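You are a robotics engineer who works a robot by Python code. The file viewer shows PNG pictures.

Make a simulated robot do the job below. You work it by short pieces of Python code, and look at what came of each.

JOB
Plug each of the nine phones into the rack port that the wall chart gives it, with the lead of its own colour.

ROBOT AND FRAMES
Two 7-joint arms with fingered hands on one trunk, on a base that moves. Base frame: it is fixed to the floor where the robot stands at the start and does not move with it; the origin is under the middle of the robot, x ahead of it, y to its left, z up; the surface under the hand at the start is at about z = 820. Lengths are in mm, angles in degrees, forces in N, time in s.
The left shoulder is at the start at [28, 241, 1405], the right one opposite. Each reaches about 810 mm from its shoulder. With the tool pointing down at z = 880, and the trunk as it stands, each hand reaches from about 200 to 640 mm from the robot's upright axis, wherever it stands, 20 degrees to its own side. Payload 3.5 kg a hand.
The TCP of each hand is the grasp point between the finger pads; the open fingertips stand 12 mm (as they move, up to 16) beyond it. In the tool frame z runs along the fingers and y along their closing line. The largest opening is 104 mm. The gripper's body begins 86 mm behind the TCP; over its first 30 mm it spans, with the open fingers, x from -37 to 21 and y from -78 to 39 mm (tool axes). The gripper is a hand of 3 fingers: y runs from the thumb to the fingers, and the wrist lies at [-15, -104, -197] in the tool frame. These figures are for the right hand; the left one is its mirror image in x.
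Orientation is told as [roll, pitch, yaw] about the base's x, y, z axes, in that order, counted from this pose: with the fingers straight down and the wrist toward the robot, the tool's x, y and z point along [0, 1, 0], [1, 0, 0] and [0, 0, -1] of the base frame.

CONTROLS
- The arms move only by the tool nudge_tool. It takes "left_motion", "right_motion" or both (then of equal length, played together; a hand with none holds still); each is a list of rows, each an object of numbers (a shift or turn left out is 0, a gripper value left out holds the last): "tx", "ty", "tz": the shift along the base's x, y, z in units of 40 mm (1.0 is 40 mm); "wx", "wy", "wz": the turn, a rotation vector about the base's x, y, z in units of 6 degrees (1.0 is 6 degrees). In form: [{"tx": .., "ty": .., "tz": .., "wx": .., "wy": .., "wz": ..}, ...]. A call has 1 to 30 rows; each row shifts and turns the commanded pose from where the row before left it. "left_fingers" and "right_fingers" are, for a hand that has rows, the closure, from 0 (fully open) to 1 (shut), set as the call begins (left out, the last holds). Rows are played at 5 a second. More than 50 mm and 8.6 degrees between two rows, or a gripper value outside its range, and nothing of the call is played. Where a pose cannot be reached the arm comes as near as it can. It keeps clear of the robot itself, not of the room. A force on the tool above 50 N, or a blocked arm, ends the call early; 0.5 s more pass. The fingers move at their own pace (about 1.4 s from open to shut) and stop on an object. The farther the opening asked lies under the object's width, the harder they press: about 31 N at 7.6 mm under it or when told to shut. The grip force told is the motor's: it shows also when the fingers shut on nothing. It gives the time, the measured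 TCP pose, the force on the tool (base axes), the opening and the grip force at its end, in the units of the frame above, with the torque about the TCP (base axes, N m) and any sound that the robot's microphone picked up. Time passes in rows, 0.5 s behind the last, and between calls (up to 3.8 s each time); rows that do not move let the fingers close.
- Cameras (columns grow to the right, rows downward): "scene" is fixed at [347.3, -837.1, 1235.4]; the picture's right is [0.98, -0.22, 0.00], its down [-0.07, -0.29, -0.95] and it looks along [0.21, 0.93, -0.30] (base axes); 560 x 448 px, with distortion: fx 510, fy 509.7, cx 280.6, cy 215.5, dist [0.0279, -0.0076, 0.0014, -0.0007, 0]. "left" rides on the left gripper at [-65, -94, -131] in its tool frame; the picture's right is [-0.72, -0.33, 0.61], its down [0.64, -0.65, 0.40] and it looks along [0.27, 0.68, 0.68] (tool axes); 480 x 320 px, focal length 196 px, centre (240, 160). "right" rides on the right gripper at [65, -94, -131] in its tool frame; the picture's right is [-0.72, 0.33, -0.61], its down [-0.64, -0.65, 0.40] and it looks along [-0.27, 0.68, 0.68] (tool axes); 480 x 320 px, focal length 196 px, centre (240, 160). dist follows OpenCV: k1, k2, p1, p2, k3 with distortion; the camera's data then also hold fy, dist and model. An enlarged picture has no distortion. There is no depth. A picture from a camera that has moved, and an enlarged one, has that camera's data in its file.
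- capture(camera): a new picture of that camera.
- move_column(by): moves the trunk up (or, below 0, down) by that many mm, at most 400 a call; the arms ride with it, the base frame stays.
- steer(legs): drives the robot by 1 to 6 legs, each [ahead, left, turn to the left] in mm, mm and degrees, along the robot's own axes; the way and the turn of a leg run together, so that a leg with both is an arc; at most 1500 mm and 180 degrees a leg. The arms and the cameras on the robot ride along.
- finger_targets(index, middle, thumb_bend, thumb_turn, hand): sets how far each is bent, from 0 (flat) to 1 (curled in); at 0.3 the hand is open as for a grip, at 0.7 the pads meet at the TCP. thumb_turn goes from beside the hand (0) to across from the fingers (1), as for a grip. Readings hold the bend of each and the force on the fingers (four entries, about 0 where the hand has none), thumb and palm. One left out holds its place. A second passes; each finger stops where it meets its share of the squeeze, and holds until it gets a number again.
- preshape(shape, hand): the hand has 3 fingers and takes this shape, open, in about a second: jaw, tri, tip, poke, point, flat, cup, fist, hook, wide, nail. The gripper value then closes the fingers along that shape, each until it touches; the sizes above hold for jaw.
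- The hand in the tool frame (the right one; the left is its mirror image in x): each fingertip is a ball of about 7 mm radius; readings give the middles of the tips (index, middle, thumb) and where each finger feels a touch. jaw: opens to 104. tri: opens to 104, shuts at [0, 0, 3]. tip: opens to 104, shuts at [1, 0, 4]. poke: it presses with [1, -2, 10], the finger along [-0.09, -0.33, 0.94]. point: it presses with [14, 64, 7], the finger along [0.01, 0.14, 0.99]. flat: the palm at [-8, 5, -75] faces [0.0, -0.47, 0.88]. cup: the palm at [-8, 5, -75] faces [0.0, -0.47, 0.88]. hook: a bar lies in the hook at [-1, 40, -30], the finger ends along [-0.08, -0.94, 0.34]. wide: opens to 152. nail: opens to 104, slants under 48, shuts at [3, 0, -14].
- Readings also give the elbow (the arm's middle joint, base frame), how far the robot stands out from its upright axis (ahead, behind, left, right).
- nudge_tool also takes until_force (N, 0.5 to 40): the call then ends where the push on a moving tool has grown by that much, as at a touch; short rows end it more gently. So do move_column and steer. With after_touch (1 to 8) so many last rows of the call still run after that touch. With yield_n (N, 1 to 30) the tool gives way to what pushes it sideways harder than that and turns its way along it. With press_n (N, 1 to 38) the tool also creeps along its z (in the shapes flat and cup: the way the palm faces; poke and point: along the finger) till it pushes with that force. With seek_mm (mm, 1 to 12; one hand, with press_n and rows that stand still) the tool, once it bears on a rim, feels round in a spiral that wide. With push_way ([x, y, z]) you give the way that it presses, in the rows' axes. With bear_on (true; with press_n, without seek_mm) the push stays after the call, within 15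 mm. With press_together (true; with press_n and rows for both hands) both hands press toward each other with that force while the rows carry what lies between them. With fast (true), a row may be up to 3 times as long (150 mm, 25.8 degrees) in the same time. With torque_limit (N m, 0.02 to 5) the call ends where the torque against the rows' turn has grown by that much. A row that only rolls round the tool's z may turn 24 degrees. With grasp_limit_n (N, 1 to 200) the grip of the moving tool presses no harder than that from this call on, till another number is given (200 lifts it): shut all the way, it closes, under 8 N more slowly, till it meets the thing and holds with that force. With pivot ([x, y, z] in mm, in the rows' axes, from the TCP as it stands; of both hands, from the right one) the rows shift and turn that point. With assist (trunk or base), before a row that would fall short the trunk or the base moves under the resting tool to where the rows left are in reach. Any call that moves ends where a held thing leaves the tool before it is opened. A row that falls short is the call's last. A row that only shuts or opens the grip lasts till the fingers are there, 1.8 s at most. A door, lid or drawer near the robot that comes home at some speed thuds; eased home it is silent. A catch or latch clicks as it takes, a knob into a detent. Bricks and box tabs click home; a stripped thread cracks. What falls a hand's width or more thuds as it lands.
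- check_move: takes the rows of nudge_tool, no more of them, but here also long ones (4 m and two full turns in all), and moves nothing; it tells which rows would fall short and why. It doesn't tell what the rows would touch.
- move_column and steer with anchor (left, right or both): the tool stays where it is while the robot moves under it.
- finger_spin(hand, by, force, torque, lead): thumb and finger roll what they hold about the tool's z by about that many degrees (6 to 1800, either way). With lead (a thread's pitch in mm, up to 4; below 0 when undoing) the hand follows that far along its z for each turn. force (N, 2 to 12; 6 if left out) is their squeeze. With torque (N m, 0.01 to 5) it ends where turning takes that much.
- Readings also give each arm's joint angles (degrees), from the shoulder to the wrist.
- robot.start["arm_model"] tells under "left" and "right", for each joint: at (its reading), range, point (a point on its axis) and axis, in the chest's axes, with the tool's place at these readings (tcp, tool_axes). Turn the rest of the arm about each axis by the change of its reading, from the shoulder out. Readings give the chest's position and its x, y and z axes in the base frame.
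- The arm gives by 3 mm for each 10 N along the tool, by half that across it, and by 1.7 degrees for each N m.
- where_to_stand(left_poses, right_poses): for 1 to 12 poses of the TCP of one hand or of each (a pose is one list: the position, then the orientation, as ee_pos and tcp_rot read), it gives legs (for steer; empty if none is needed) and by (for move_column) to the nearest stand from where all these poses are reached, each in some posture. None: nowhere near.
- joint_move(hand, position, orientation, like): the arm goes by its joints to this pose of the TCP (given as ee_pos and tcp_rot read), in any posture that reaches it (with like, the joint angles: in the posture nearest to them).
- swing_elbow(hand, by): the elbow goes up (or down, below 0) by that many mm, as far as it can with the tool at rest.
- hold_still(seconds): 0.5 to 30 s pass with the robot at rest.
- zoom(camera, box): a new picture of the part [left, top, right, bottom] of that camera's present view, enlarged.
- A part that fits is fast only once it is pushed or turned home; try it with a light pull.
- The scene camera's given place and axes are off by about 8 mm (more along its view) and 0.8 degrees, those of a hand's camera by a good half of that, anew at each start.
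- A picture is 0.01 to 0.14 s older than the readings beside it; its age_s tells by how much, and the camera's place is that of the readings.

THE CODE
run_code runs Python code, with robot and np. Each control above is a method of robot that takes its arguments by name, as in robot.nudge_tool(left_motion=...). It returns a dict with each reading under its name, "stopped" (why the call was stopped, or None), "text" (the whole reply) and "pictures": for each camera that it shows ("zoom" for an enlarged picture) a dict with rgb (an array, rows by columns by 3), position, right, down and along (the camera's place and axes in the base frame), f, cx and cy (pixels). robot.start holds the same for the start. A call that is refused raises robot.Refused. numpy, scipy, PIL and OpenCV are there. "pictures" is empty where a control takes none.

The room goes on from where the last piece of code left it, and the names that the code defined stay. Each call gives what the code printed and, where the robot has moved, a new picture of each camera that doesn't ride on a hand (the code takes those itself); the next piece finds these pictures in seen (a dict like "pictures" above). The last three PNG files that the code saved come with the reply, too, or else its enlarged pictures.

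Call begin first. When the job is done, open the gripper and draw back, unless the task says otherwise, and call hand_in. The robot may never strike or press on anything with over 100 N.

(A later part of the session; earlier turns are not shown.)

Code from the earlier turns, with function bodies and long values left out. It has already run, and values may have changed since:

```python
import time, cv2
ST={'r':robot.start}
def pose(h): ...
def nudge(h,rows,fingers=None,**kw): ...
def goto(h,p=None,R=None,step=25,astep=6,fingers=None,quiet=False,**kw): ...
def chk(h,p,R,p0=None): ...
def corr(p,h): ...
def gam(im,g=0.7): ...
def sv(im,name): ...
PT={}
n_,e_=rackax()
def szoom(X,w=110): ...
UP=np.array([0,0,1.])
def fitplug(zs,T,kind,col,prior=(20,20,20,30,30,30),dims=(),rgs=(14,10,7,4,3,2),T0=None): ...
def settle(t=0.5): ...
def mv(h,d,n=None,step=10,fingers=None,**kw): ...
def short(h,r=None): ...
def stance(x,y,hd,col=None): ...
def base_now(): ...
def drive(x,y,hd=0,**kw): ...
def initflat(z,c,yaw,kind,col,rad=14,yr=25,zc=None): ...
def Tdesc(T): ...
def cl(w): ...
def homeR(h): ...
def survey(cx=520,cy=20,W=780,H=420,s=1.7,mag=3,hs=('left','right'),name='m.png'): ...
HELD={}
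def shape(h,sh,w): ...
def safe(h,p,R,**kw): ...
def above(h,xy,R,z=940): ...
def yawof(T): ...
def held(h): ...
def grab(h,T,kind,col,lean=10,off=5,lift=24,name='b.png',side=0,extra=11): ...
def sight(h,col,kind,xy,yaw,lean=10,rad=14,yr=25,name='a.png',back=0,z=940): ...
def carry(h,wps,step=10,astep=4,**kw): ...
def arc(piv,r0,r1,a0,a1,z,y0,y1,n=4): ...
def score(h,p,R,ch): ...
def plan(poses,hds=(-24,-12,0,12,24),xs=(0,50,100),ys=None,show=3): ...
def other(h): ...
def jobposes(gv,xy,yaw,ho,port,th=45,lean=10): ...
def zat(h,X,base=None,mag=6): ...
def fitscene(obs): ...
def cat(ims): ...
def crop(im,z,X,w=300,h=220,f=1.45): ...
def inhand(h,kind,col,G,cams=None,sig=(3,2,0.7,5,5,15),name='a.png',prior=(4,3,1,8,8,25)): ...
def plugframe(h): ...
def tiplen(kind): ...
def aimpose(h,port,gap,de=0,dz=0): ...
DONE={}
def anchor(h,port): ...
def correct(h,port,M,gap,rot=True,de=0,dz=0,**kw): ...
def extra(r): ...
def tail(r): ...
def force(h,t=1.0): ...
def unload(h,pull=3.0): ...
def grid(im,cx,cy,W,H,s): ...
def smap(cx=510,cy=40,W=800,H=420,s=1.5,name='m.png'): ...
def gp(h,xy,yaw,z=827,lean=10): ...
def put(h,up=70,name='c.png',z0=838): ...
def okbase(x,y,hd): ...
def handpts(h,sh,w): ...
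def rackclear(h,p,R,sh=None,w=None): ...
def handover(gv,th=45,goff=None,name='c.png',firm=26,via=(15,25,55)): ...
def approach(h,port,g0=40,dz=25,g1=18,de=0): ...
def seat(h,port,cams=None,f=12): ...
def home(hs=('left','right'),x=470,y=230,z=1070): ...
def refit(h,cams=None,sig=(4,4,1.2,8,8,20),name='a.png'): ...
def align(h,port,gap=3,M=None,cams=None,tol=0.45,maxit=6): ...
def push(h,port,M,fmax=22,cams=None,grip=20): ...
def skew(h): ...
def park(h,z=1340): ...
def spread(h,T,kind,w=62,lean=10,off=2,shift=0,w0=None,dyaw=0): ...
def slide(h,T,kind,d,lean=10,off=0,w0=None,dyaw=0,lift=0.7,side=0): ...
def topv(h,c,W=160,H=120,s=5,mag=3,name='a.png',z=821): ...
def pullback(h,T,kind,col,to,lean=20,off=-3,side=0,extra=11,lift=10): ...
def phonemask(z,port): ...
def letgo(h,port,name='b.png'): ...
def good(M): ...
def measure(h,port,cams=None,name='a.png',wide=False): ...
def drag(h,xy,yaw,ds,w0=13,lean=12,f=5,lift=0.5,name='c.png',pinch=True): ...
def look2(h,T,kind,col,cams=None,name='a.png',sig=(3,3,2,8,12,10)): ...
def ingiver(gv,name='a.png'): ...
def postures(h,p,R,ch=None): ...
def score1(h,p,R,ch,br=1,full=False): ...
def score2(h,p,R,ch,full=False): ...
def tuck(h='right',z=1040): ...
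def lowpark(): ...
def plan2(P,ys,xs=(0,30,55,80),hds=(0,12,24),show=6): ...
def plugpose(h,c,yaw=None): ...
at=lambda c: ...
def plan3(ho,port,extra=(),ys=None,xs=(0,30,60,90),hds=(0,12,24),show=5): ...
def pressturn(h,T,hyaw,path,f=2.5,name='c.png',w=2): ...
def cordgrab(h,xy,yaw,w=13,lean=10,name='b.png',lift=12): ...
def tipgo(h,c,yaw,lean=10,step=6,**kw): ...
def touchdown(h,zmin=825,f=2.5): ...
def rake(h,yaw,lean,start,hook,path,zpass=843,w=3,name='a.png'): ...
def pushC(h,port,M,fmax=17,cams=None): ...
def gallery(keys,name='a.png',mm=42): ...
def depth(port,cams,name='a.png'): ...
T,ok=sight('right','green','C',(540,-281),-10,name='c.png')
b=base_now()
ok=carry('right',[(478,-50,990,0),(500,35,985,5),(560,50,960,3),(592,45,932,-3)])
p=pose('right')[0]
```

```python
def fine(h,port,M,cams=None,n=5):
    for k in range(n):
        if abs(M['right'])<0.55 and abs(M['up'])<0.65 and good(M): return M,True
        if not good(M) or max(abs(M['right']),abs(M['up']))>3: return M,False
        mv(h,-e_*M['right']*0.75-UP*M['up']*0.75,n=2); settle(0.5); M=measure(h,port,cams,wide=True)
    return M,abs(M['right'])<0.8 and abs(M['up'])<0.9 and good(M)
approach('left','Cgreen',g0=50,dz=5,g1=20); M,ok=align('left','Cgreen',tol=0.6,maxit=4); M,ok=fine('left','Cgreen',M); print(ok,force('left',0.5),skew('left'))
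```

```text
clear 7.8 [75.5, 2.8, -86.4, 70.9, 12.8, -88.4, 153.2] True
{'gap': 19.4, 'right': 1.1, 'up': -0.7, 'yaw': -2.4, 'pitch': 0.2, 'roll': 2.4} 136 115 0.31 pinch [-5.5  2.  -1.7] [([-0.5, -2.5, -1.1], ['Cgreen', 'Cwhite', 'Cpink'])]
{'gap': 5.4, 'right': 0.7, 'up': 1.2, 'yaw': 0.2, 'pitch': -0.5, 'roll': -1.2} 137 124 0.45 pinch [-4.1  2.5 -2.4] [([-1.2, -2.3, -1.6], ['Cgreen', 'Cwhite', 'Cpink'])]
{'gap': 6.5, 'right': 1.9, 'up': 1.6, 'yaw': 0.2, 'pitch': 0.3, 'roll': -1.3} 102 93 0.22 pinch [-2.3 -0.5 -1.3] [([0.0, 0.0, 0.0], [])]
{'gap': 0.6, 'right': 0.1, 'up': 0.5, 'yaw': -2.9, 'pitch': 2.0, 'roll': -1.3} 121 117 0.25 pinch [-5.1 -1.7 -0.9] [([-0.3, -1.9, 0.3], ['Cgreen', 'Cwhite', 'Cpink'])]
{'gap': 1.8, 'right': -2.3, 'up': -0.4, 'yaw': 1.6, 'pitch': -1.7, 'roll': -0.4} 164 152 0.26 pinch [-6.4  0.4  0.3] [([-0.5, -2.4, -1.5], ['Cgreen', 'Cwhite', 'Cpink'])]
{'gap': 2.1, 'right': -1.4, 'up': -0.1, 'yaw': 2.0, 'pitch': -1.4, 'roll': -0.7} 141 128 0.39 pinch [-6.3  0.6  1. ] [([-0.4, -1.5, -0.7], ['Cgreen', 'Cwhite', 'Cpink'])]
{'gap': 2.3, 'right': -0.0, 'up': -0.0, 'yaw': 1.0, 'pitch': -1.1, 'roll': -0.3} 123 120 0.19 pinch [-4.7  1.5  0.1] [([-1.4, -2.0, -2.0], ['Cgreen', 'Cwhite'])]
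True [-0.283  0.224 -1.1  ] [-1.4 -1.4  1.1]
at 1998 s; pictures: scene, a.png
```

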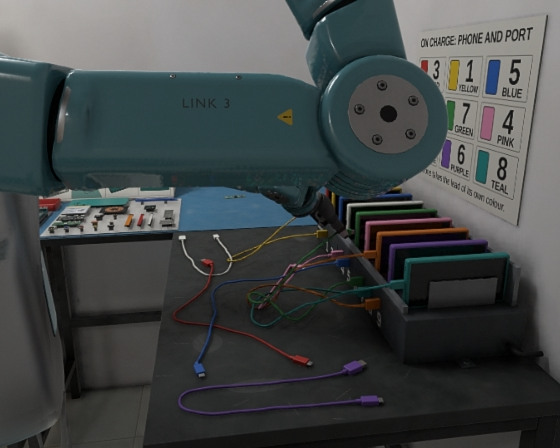

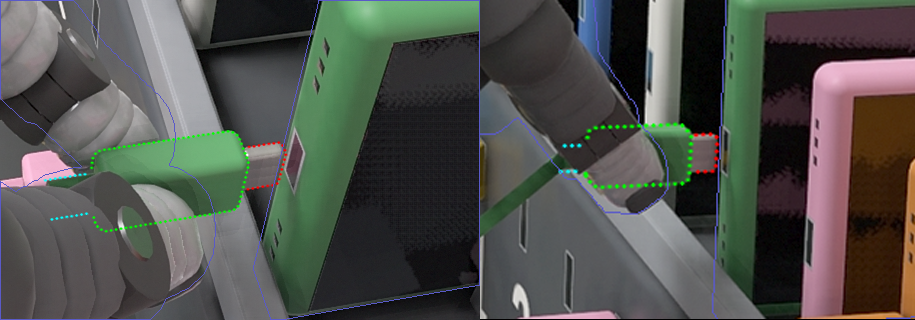

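```python
_anchor=anchor; LASTSH={}
def anchor(h,port):
    sh,ks=_anchor(h,port)
    if ks: LASTSH[h]=sh
    else: sh=LASTSH.get(h,sh)
    return sh,ks
def finishC(h,port,M,cams=None):
    M,ok=pushC(h,port,M,cams=cams); print(ok)
    if ok and M['gap']>-6.4: M=seat(h,port,cams,11.5)
    if ok and M['gap']<-6.1: letgo(h,port); return True
    return False
def letgo(h,port,name='b.png'):
    H=HELD[h]; F=unload(h,3.0 if port[0]=='A' else 0.3); print('light pull',np.round(F,1))
    if port[0]=='A': M=measure(h,port,wide=True,name=None)
    mv(h,n_*F[0]/2.0,n=1); nudge(h,[{}]*4,cl(19)); short(h)
    R=pose(h)[1]; r=mv(h,-R[:,2]*30,step=6,until_force=4)
    if r['stopped']: print(r['stopped']); raise RuntimeError('retreat')
    X=PT[port]-n_*8; zs=[zat(h,X,mag=5),szoom(X,60)]
    sv(cat([gam(zs[0]['rgb']),cv2.resize(gam(zs[1]['rgb'],0.6),(400,320))]),name)
    mv(h,-R[:,2]*40+[0,0,25],step=12); short(h); DONE[port]=H['col']; HELD.pop(h)
if finishC('left','Cgreen',M): home(('left',)); smap()
```

```text
{'gap': -1.0, 'right': 0.1, 'up': 0.1, 'yaw': 2.3, 'pitch': 1.2, 'roll': -0.2} 112 108 0.37 pinch [-5.9 -0.3  0.1] [([-0.2, -1.8, -0.6], ['Cgreen', 'Cwhite', 'Cpink'])]
{'gap': -1.5, 'right': 0.1, 'up': -0.1, 'yaw': 2.3, 'pitch': -1.2, 'roll': -1.8} 92 84 0.28 pinch [-1.8  1.4  0.2] [([-1.0, -0.9, -1.3], ['Cgreen', 'Cwhite'])]
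{'gap': -2.5, 'right': 0.3, 'up': 0.3, 'yaw': 3.3, 'pitch': -1.3, 'roll': -0.3} 83 75 0.41 pinch [-3.3  0.2 -0.7] [([-1.4, -1.6, -1.0], ['Cgreen', 'Cwhite'])]
{'gap': -3.5, 'right': -0.1, 'up': -0.1, 'yaw': 2.9, 'pitch': -2.8, 'roll': -0.2} 92 86 0.28 pinch [-3.1  0.2 -2. ] [([-0.2, -2.1, -0.6], ['Cgreen', 'Cwhite', 'Cpink'])]
{'gap': -3.7, 'right': 0.0, 'up': -0.0, 'yaw': 1.6, 'pitch': -1.8, 'roll': 0.8} 93 81 0.23 pinch [-4.4  1.  -1.8] [([-0.1, -2.1, -1.1], ['Cgreen', 'Cwhite', 'Cpink'])]
forces [[-3.7, 0.5, 0.6], [-5.9, -0.1, 0.2, [-2.3, -1.0, 2.3]], [-8.6, 1.0, 0.5, [-1.7, -0.7, 0.0]], [-9.9, 0.4, -0.3, [-2.8, -0.3, 1.5]], [-10.4, 0.4, 0.3, [-1.7, 0.2, 2.1]], [-9.8, 1.2, -0.2, [-1.7, 0.2, 2.1], 'heard: snap']] snap True
seat [-9.6  0.6  0.3]
{'gap': -7.2, 'right': -0.4, 'up': -0.2, 'yaw': 1.0, 'pitch': -1.9, 'roll': 1.0} 60 60 0.11 pinch [-5.3  1.  -2.3] [([-0.2, -1.7, -0.8], ['Cwhite', 'Cpink', 'A6'])]
True
light pull [ 1.7  1.7 -0.4]
left [675.5, 23.0, 931.7] F [-0.1, 0.0, -0.1] T [0.01, 0.03, 0.0] w 20.2 gf 0.1 ff [0.0, 0.0, 0.1, 0.0, 0.1, 0.0] tips [-1.5, 15.9, 4.1] [-1.4, -16.4, 3.3] touch None stop None []
left [626.7, 21.8, 1009.3] F [-0.5, 0.2, -0.3] T [0.02, -0.02, 0.02] w 20.2 gf 0.0 ff [0.1, 0.1, 0.0, 0.0, 0.1, 0.0] tips [-1.5, 15.9, 4.1] [-1.4, -16.4, 3.3] touch None stop None []
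at 2021 s; pictures: scene, a.png, b.png, m.png
```

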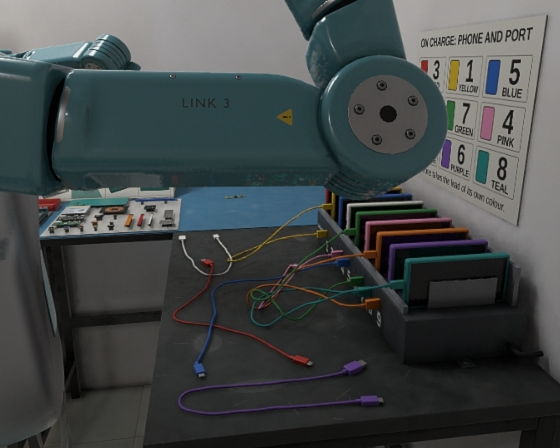

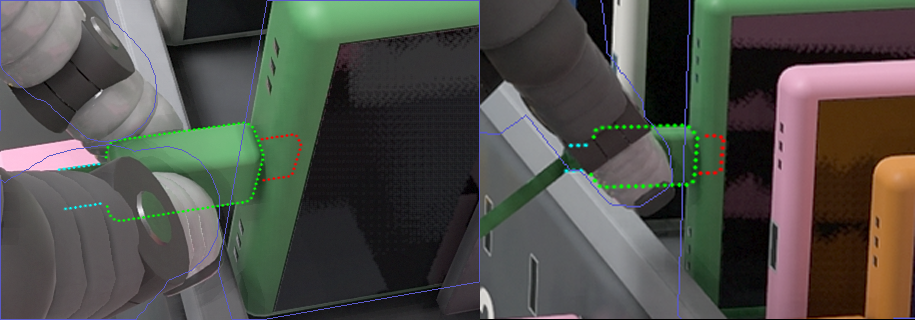

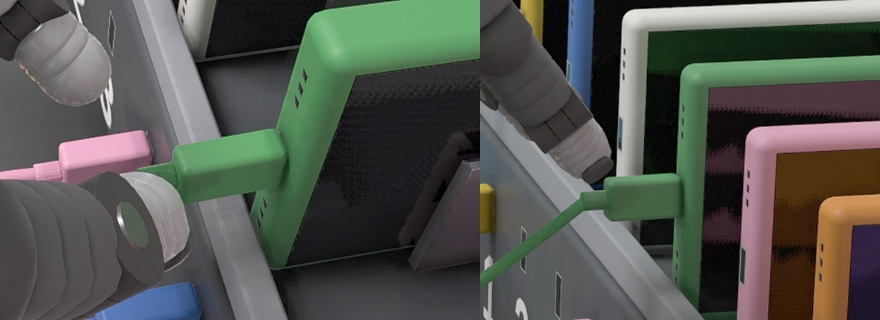

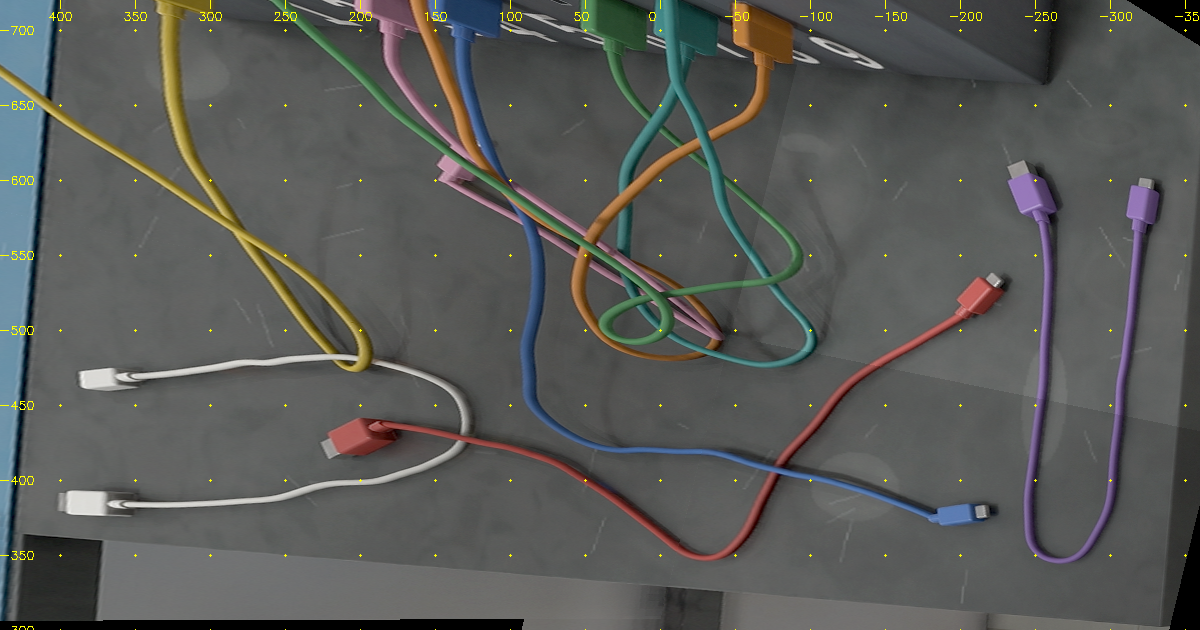

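```python
tuck(); b=base_now(); drive(b[0],b[1],0); drive(-10,-30,-8); home(('right',))
T,ok=sight('right','red','C',(523,-215),-42); print(ok); topv('right',(490,-200),W=200,H=170,s=4.5,mag=1.1,name='b.png')
```

```text
tuck [ 536.6 -255.8 1038. ] [ 536.893 -251.997 1040.   ] elbow rel [ 214. -442. 1031.] [512.0, 240.0, 577.0, 512.0]
base [  53.901 -234.844   -0.346] [50.8, -237.4, -0.4] [512.0, 240.0, 578.0, 512.0]
base [ -9.925 -22.363  -7.621] [-14.6, -23.3, -7.6] [512.0, 240.0, 578.0, 512.0]
red C {'c': [522.7, -216.0, 822.5], 'yaw': -42.5, 'pitch_up': -0.6, 'roll': -0.3} 185 182 0.19
True
at 2032 s; pictures: scene, a.png, b.png
```

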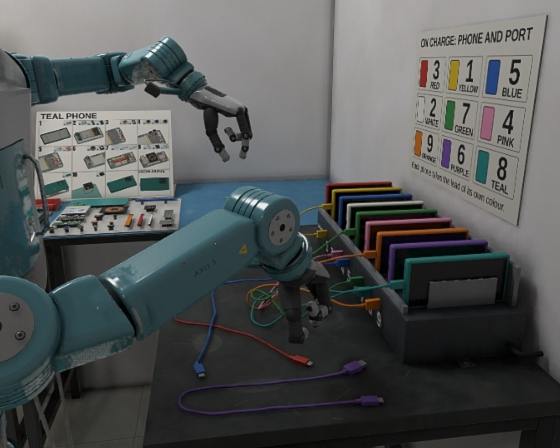

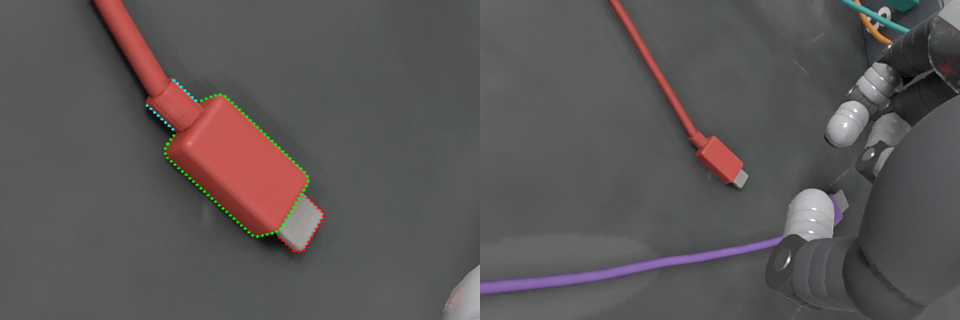

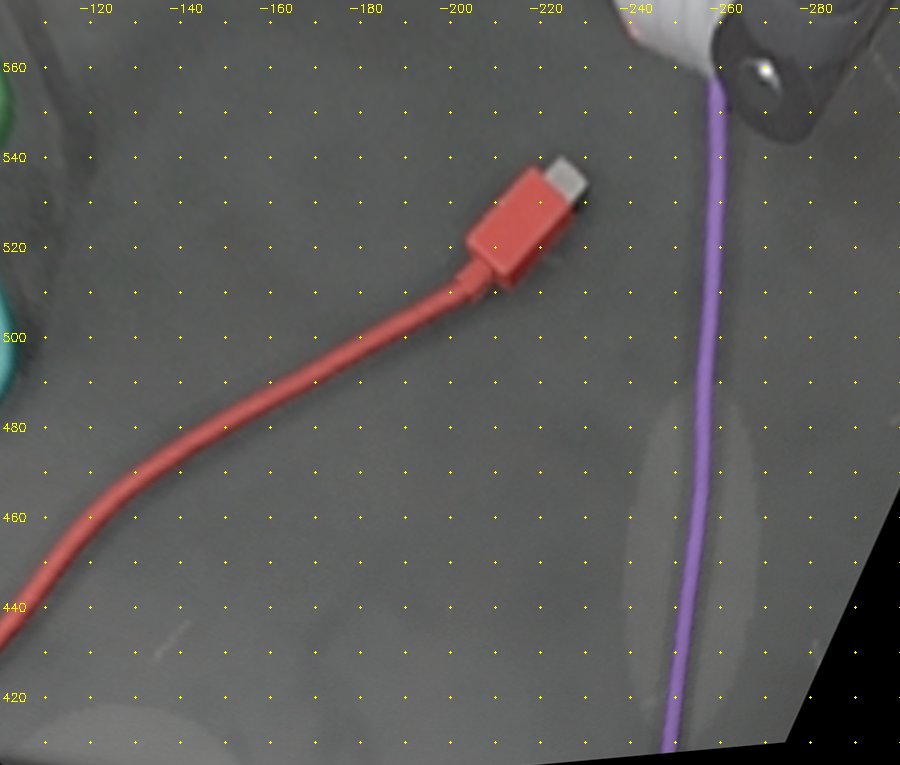

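```python
if grab('right',T,'C','red',off=3,lift=14,side=1.5):
    ok=carry('right',[(480,-210,846,-70),(440,-190,846,-100),(426,-176,842,-108)]); put('right',up=60)
topv('right',(440,-150),W=240,H=200,s=4,mag=1.0,name='a.png')
```

```text
tips at z 828.1 [[5.9, 14.0, -7.2], None, [8.3, -15.4, -7.3]] w 8.4
right [528.2, -218.5, 827.3] F [-0.3, 0.2, -0.9] T [-0.01, -0.01, 0.04] w 7.8 gf 2.8 ff [2.4, 0.0, 0.1, 0.1, 2.2, 0.0] tips [3.1, 10.5, -13.8] [2.2, -14.2, -14.5] touch [[4.1, 5.4, -14.5], None, [2.2, -7.6, -12.9]] stop None []
right [426.9, -184.9, 832.1] F [-0.1, -0.2, -0.6] T [0.0, 0.0, -0.02] w 7.8 gf 3.2 ff [2.2, 0.0, 0.0, 0.0, 2.0, 0.0] tips [3.1, 10.5, -13.8] [2.2, -14.2, -14.5] touch [[3.7, 5.0, -12.7], None, [2.2, -7.8, -12.2]] stop None []
put at [ 426.4 -180.9  827.8]
at 2050 s; pictures: scene, b.png, c.png, a.png
```

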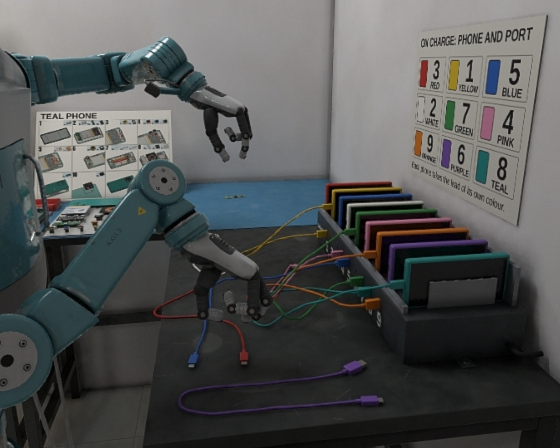

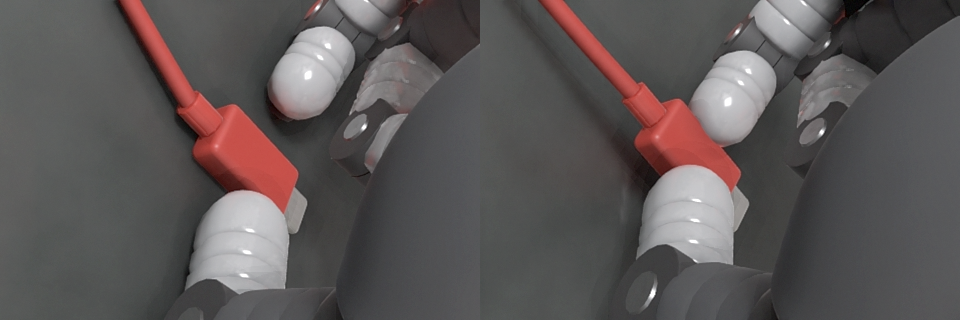

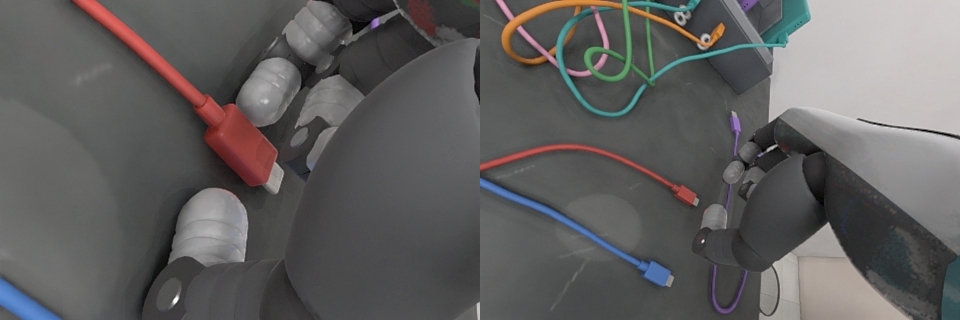

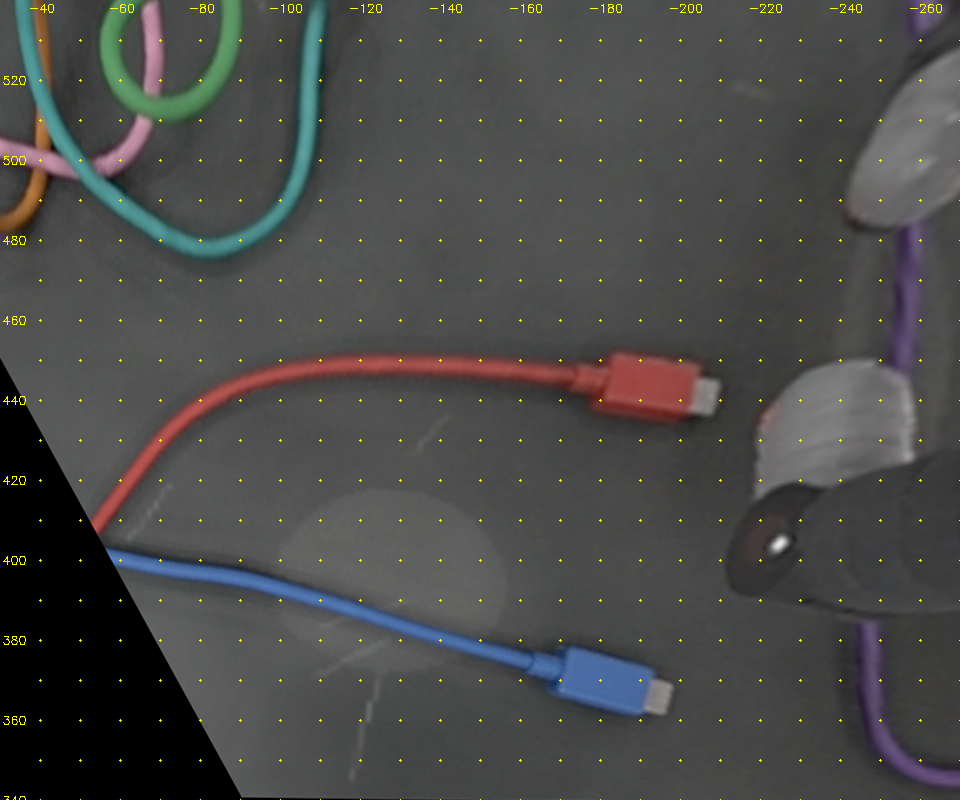

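```python
home(('right',))
sc=corr(szoom(np.array([592,-243,823.]),60),'scene'); X=np.array([592,-243,823.]); T=initflat(sc,X,20,'A','purple',15,30); T,d,i=fitplug([sc],T,'A','purple',prior=(10,10,0.1,2,2,10),rgs=(8,6,4,3,2)); print(Tdesc(T),i['n'],i['inl'])
st=plan3((565,-205,-5),'A6',extra=[gp('right',T[0][:2],yawof(T))],show=6)
st2=plan(jobposes('right',T[0][:2],yawof(T),(565,-205,-5),'A6')[:4],hds=(0,12),xs=(0,40,80),ys=range(-275,-99,25),show=3)
```

```text
{'c': [588.6, -249.9, 823.0], 'yaw': 22.6, 'pitch_up': -0.7, 'roll': -0.7} 210 195
(np.float64(29.9), 30, -325, 12, [35.0, 33.0, 43.0, 46.0, 38.0, 37.0])
(np.float64(27.9), 30, -300, 12, [33.0, 30.0, 48.0, 44.0, 37.0, 41.0])
(np.float64(26.5), 60, -350, 12, [37.0, 29.0, 40.0, 40.0, 33.0, 37.0])
(np.float64(26.0), 30, -275, 12, [30.0, 28.0, 52.0, 39.0, 37.0, 46.0])
(np.float64(24.0), 30, -250, 12, [27.0, 26.0, 53.0, 35.0, 36.0, 50.0])
(np.float64(23.9), 60, -325, 12, [35.0, 27.0, 45.0, 39.0, 32.0, 42.0])
(np.float64(33.4), 40, -175, 12, [59.0, 44.0, 38.0, 37.0])
(np.float64(32.5), 0, -225, 12, [36.0, 57.0, 38.0, 36.0])
(np.float64(32.2), 40, -150, 12, [59.0, 42.0, 35.0, 38.0])
at 2055 s; pictures: scene, 4100_zoom.png
```

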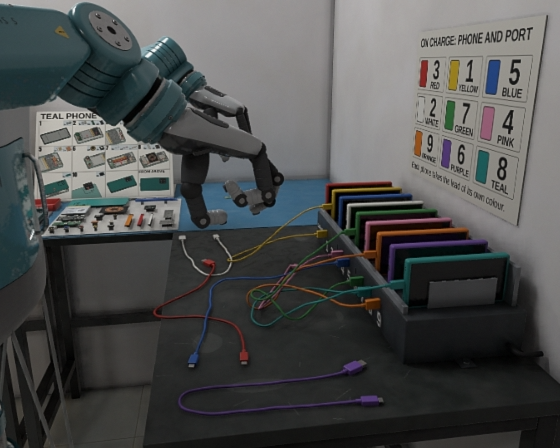

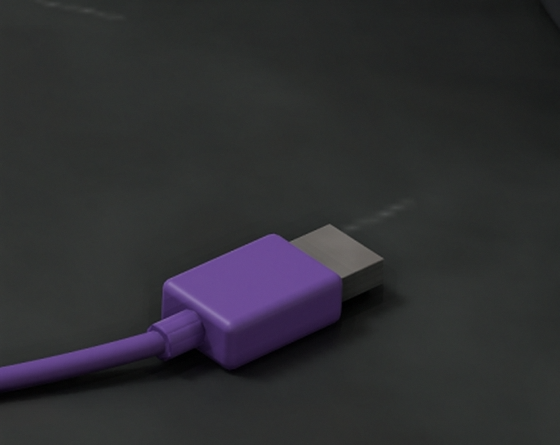

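```python
b=base_now(); drive(b[0],b[1],12); drive(40,-185,12)
T,ok=sight('right','purple','A',(589,-250),22,back=15,z=990); print(ok)
_,p,R=gp('right',T[0][:2],yawof(T)); print(rackclear('right',p,R,'nail',27))
if ok and grab('right',T,'A','purple',off=5.5):
    ok=carry('right',[(578,-245,890,12),(565,-215,948,-3)]); print(ok)
    if ok: Tg=ingiver('right',name='c.png')
```

```text
base [-11.381 -21.152  12.574] [-11.4, -21.7, 12.8] [526.0, 240.0, 577.0, 578.0]
base [  41.799 -188.162   12.45 ] [35.6, -185.9, 12.7] [526.0, 240.0, 577.0, 578.0]
purple A {'c': [588.7, -251.2, 823.0], 'yaw': 22.3, 'pitch_up': -0.4, 'roll': -0.2} 224 213 0.16
True
3.7
tips at z 827.8 [[5.8, 16.4, -6.6], None, None] w 12.5
right [600.7, -249.1, 837.4] F [1.0, -0.1, -0.4] T [-0.04, 0.03, -0.02] w 12.1 gf 2.8 ff [3.2, 0.1, 0.1, 0.0, 3.3, 0.0] tips [2.8, 13.0, -13.6] [2.4, -15.3, -14.7] touch [[3.4, 8.3, -14.2], None, [2.1, -8.2, -14.1]] stop None []
right [574.0, -211.9, 937.8] F [-0.1, 0.0, 0.0] T [0.01, 0.0, 0.03] w 12.1 gf 2.9 ff [3.1, 0.0, 0.0, 0.0, 3.2, 0.0] tips [2.8, 13.0, -13.6] [2.4, -15.3, -14.7] touch [[3.7, 8.1, -14.2], None, [2.5, -8.6, -14.1]] stop None []
True
in giver {'c': [561.7, -211.3, 948.6], 'yaw': -7.0, 'pitch_up': 4.7, 'roll': -4.9} 183 145 0.28 pinch at [ 7.5 -0.7  2. ]
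at 2074 s; pictures: scene, a.png, b.png, c.png
```

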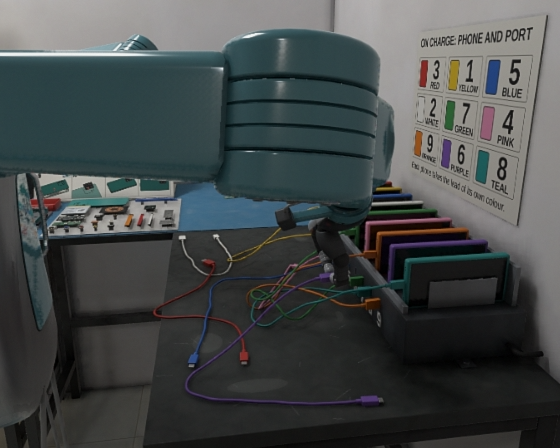

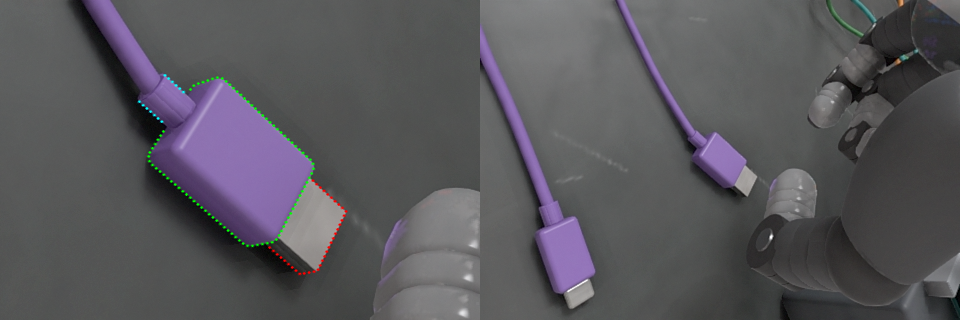

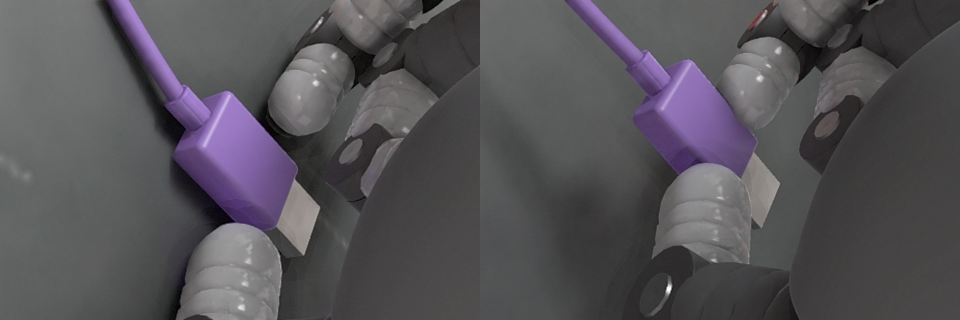

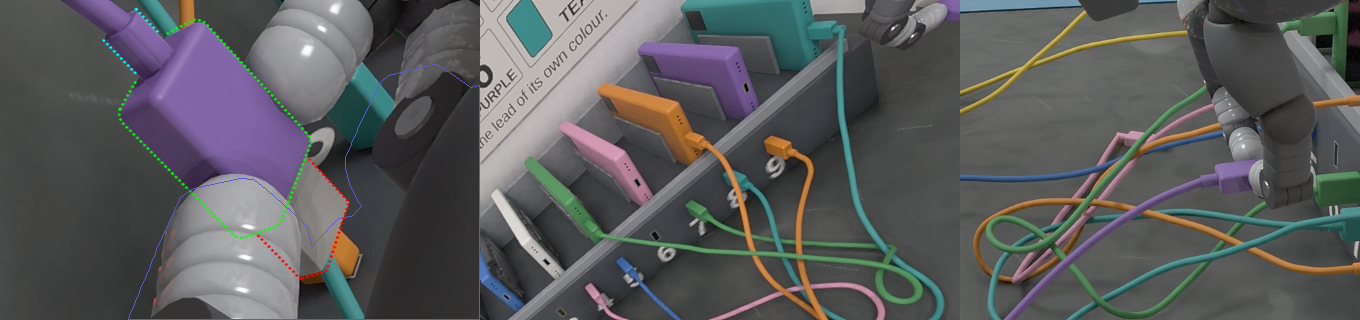

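```python
handover('right'); print(held('left'),skew('left'))
p=pose('right')[0]; goto('right',[p[0]-20,p[1]-70,1050],None,step=30,quiet=True); tuck()
drive(25,-320,12,anchor='left'); lowpark(); print(held('left'))
for c in [(570,-150,965),(600,-60,965),(615,-25,950)]: print(c,round(score2('left',*plugpose('left',c),stance(*base_now()))))
print(chk('left',*plugpose('left',(570,-110,970)))[:200])
```

```text
in giver {'c': [561.5, -211.5, 948.8], 'yaw': -7.0, 'pitch_up': 4.7, 'roll': -5.2} 182 142 0.3 pinch at [ 7.6 -0.5  1.9]
approach error [0.3 0.1 0.3] None
in receiver {'c': [562.6, -214.2, 948.6], 'yaw': -6.4, 'pitch_up': 7.1, 'roll': -2.1} 110 110 0.14 pinch at [-6.3  2.7  0.7] grip 7.4
True [-0.5 -0.2  1.1]
tuck [ 516.5 -287.4 1039.9] [ 514.784 -287.546 1040.   ] elbow rel [ 214. -433. 1033.] [511.0, 240.0, 306.0, 506.0]
base [  24.515 -317.034   12.549] [24.9, -323.7, 12.5] [555.0, 240.0, 383.0, 506.0]
every row is in reach
right fingertips at the last pose, as now bent (base frame): [[671.0, -405.0, 991.0], [635.0, -432.0, 990.0], [646.0, -416.0, 956.0]]
[ 670.7 -409.   963.9] [232.9, -643.9, 938.1]
True
(570, -150, 965) 1
(600, -60, 965) 17
(615, -25, 950) 22
every row is in reach
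left fingertips at the last pose, as now bent (base frame): [[565.0, -101.0, 972.0], [514.0, -109.0, 1012.0], [563.0, -119.0, 975.0]]
at 2104 s; pictures: scene, c.png
```

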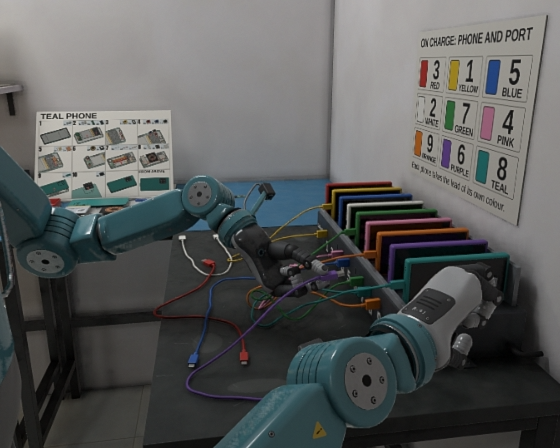

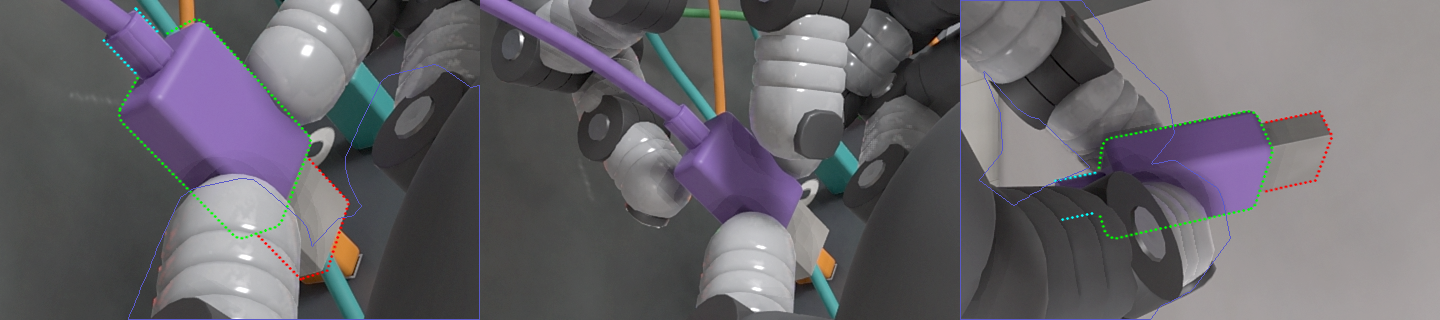

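```python
mv('left',[0,70,20],step=10,until_force=5)
safe('left',*plugpose('left',(605,-45,965)),tol=None,step=8,astep=5); short('left')
X=PT['A6']-n_*50+[0,0,15]
sv(cat([gam(zat('left',X,mag=2)['rgb']),gam(szoom(X-n_*30,130)['rgb'],0.6)]),'a.png')
```

```text
left [595.7, -45.3, 968.8] F [0.1, -1.4, 0.2] T [0.01, -0.03, 0.01] w 5.3 gf 8.4 ff [7.5, 0.0, 0.0, 0.1, 7.5, 0.0] tips [-1.4, 7.7, 3.7] [-1.0, -9.6, 3.0] touch [[-1.5, 4.9, 4.5], None, [-1.6, -5.0, 2.8]] stop None []
at 2111 s; pictures: scene, a.png
```

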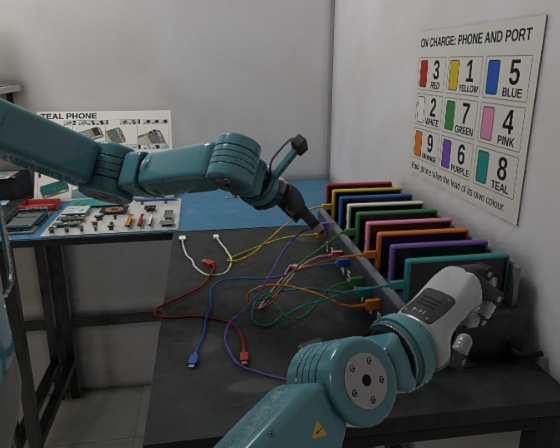

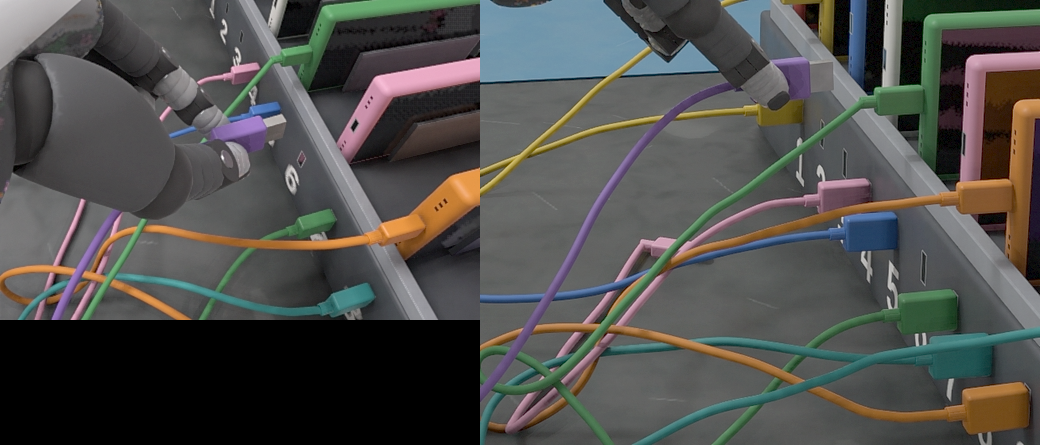

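```python
r=goto('left',*plugpose('left',(638,-36,940)),step=8,until_force=4,quiet=True); r=goto('left',*plugpose('left',(640,-30,890)),step=6,until_force=4,quiet=True); short('left')
if held('left') and not r['stopped']:
    r=goto('left',*aimpose('left','A6',16),step=5,until_force=4,quiet=True); M,ok=align('left','A6',tol=0.6,maxit=4); M,ok=fine('left','A6',M); print(ok,force('left',0.5),skew('left'))
```

```text
left [630.1, -32.1, 894.8] F [-0.1, 0.0, -0.1] T [0.02, -0.02, -0.01] w 4.7 gf 8.0 ff [6.9, 0.0, 0.0, 0.0, 7.0, 0.1] tips [-2.0, 8.3, 4.5] [-1.0, -9.6, 3.0] touch [[-1.3, 3.8, 3.9], None, [-1.5, -3.9, 2.9]] stop None []
{'gap': 15.2, 'right': -2.2, 'up': 0.9, 'yaw': -0.7, 'pitch': 1.6, 'roll': -1.7} 209 187 0.33 pinch [-6.4  2.8 -0.3] [([-0.6, -1.9, -2.1], ['Cpink'])]
{'gap': 5.0, 'right': 1.2, 'up': 1.0, 'yaw': -0.2, 'pitch': -0.2, 'roll': -0.0} 180 166 0.28 pinch [-6.3  1.9  0.1] [([-0.5, -2.2, -1.0], ['A6', 'Cpink'])]
{'gap': 2.6, 'right': -0.3, 'up': 0.0, 'yaw': -0.6, 'pitch': 0.6, 'roll': -0.1} 183 153 0.34 pinch [-6.6  0.6  0.5] [([-0.1, -1.9, -0.6], ['A6', 'Cpink'])]
True [-0.183  0.216  0.   ] [-1.  -0.6  1.5]
at 2119 s; pictures: scene, a.png
```

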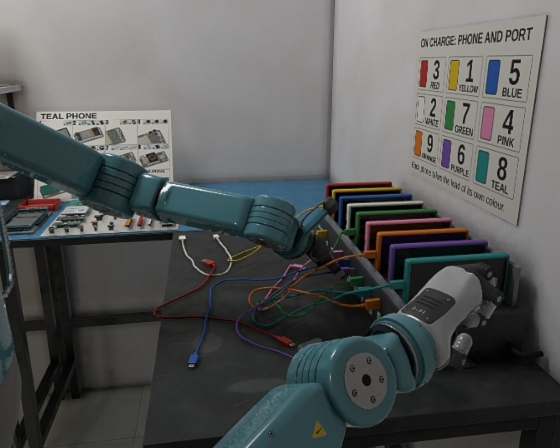

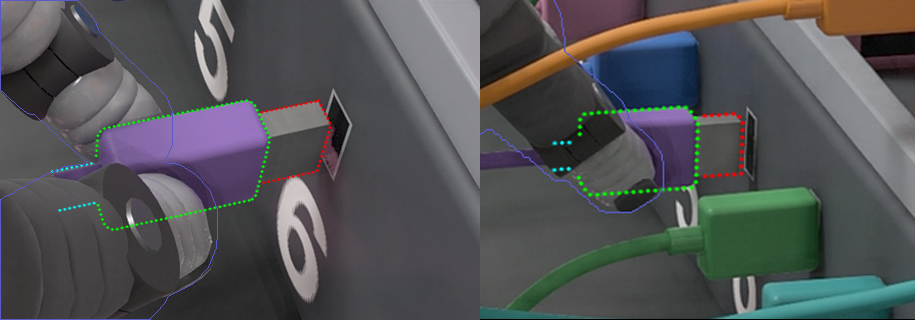

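```python
def pushA(h,port,M,fmax=22,cams=None):
    log=[]; r=mv(h,n_*(M['gap']+3.5),step=1); snap='snap' in tail(r); F=force(h,0.5); M=measure(h,port,cams,wide=True); log.append(np.round(F,1).tolist()); g=8
    if M['gap']>-0.5 and F[0]<-2.5: print('not entering',log); return M,False
    for i in range(12):
        if snap: break
        de=float(np.clip(F[1]*0.15-M['yaw']*0.12,-0.6,0.6)); dz=float(np.clip(F[2]*0.1+M['pitch']*0.08,-0.4,0.4)); kw={}
        g1=16 if M['gap']<-4 and F[0]<-9 else 12 if M['gap']<-2.5 else 8
        if g1>g: g=g1; kw=dict(fingers=1.0,grasp_limit_n=g)
        r=mv(h,n_*(2.6 if F[0]>-11 else 2.0)+e_*de+UP*dz,n=3,**kw); t=tail(r); F=force(h,0.5); t+=tail(ST['r']); snap|='snap' in t; log.append(np.round(F,1).tolist()+[g]+([t] if t else []))
        if not snap: M=measure(h,port,cams,wide=True)
        if F[0]<-fmax or not held(h) or abs(M['yaw'])>10 or abs(M['pitch'])>10: break
    print('forces',log,'snap',snap)
    if snap: M=seat(h,port,cams,12)
    return M,snap
M,ok=pushA('left','A6',M); print(ok)
if ok and M['gap']<-9.4: letgo('left','A6'); sv(gam(szoom(np.array([600,-30,900.]),130)['rgb'],0.6),'c.png')
```

```text
{'gap': -1.3, 'right': 0.4, 'up': 0.3, 'yaw': -0.6, 'pitch': 0.1, 'roll': 1.1} 168 156 0.43 pinch [-3.9  2.1  2.5] [([-0.9, -0.6, -1.3], ['Cpink'])]
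{'gap': -2.6, 'right': 0.5, 'up': 0.3, 'yaw': -4.4, 'pitch': -0.2, 'roll': 1.3} 167 150 0.35 pinch [-6.6  1.2  0.4] [([0.3, -0.8, -0.4], ['Cpink'])]
{'gap': -3.7, 'right': 0.7, 'up': 0.2, 'yaw': -4.6, 'pitch': 0.5, 'roll': 1.4} 148 138 0.35 pinch [-5.8  1.7 -0.6] [([0.1, -2.4, -1.9], ['Cpink'])]
{'gap': -4.4, 'right': 0.6, 'up': 0.2, 'yaw': -4.5, 'pitch': 1.5, 'roll': 1.2} 145 135 0.43 pinch [-5.2  2.   0.2] [([-0.7, -1.3, -1.7], ['Cpink'])]
{'gap': -4.9, 'right': 0.7, 'up': 0.1, 'yaw': -8.1, 'pitch': 0.8, 'roll': 0.5} 131 119 0.37 pinch [-4.2  3.6 -2.4] [([-0.3, -2.0, -1.9], ['Cpink'])]
{'gap': -6.0, 'right': 0.3, 'up': 0.1, 'yaw': -7.4, 'pitch': -0.1, 'roll': 0.8} 129 122 0.24 pinch [-3.   3.4 -1.9] [([-0.7, -1.7, -2.0], ['Cpink'])]
forces [[-4.0, -0.1, -0.1], [-3.3, 0.3, 0.3, 8], [-6.6, -1.4, 0.2, 12], [-10.6, -0.8, 0.5, 12], [-12.5, -0.2, 0.8, 16], [-11.7, -2.1, 1.1, 16], [-10.5, -1.3, 0.6, 16, 'heard: snap']] snap True
seat [-12.6  -1.4   0.8]
{'gap': -8.9, 'right': 1.0, 'up': 0.2, 'yaw': -7.1, 'pitch': 0.6, 'roll': 0.9} 115 103 0.3 pinch [-3.2  2.3 -0.3] [([-0.2, -2.1, -1.9], ['Cpink'])]
True
at 2131 s; pictures: scene, a.png
```

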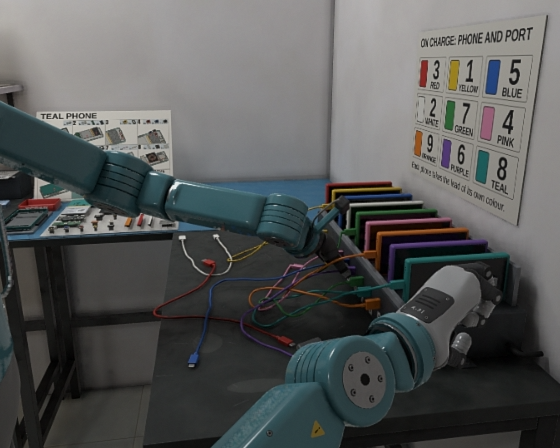

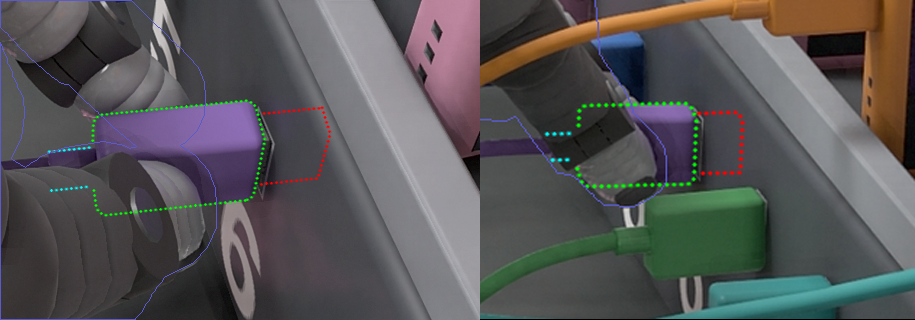

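```python
mv('left',e_*1.5,n=3,fingers=1.0,grasp_limit_n=12); M=measure('left','A6',wide=True); print(force('left',0.5),skew('left'))
M=seat('left','A6',f=15.5); print(skew('left'))
```

```text
{'gap': -9.8, 'right': 0.5, 'up': 0.5, 'yaw': -0.8, 'pitch': 2.1, 'roll': 2.2} 120 102 0.31 pinch [-1.1  1.5 -0. ] [([-0.4, -1.1, -1.2], ['Cpink'])]
[-3.868 -1.889  2.4  ] [-6.3  1.6  3.8]
seat [-15.3  -1.5   4.4]
{'gap': -9.9, 'right': 0.5, 'up': 0.2, 'yaw': -2.2, 'pitch': 0.5, 'roll': 1.3} 112 101 0.41 pinch [ 0.7  3.3 -1. ] [([0.3, -2.4, -1.9], ['Cpink'])]
[-6.3  1.6  3.8]
at 2137 s; pictures: scene, a.png
```

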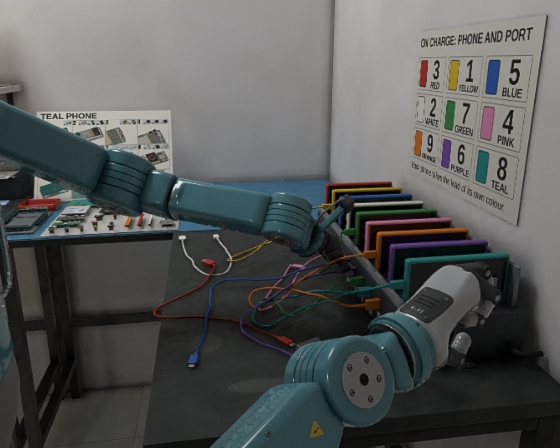

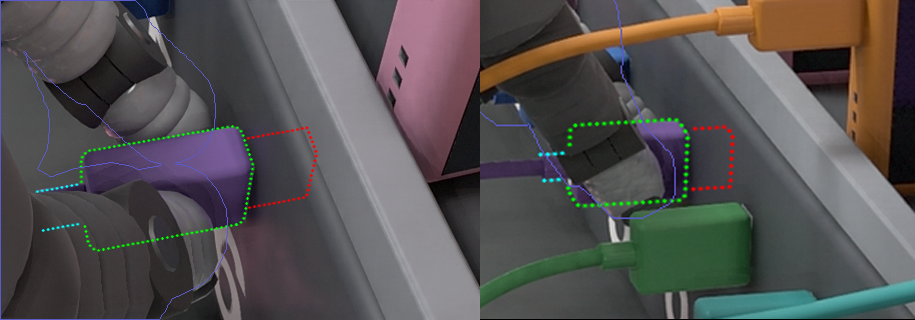

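```python
letgo('left','A6'); home(('left',)); lp=pose('right'); drive(10,-420,12); smap(); depth('A6',['scene'],name=None)
```

```text
light pull [ 3.1 -2.9  1.6]
{'gap': -9.9, 'right': 0.5, 'up': 0.2, 'yaw': -0.2, 'pitch': 1.8, 'roll': 1.0} 117 92 0.4 pinch [-0.1  3.  -1.1] [([-0.2, -1.8, -1.7], ['Cpink'])]
left [668.0, -23.4, 870.7] F [0.3, 0.6, 0.1] T [0.02, 0.01, 0.02] w 19.3 gf 0.1 ff [0.0, 0.0, 0.0, 0.0, 0.0, 0.0] tips [0.4, 16.4, 4.7] [0.2, -18.0, 2.7] touch None stop None []
left [622.9, -21.6, 947.1] F [-0.1, 0.7, 0.6] T [0.04, -0.03, 0.01] w 19.2 gf 0.1 ff [0.0, 0.1, 0.1, 0.0, 0.1, 0.0] tips [0.4, 16.4, 4.7] [0.2, -18.0, 2.7] touch None stop None []
base [   9.932 -418.608   12.651] [5.0, -418.7, 12.7] [629.0, 240.0, 579.0, 432.0]
A6 body gap -0.47 right -0.6 up -0.5 yaw 3.4 pitch -0.3 89 80
at 2154 s; pictures: scene, b.png, m.png
```

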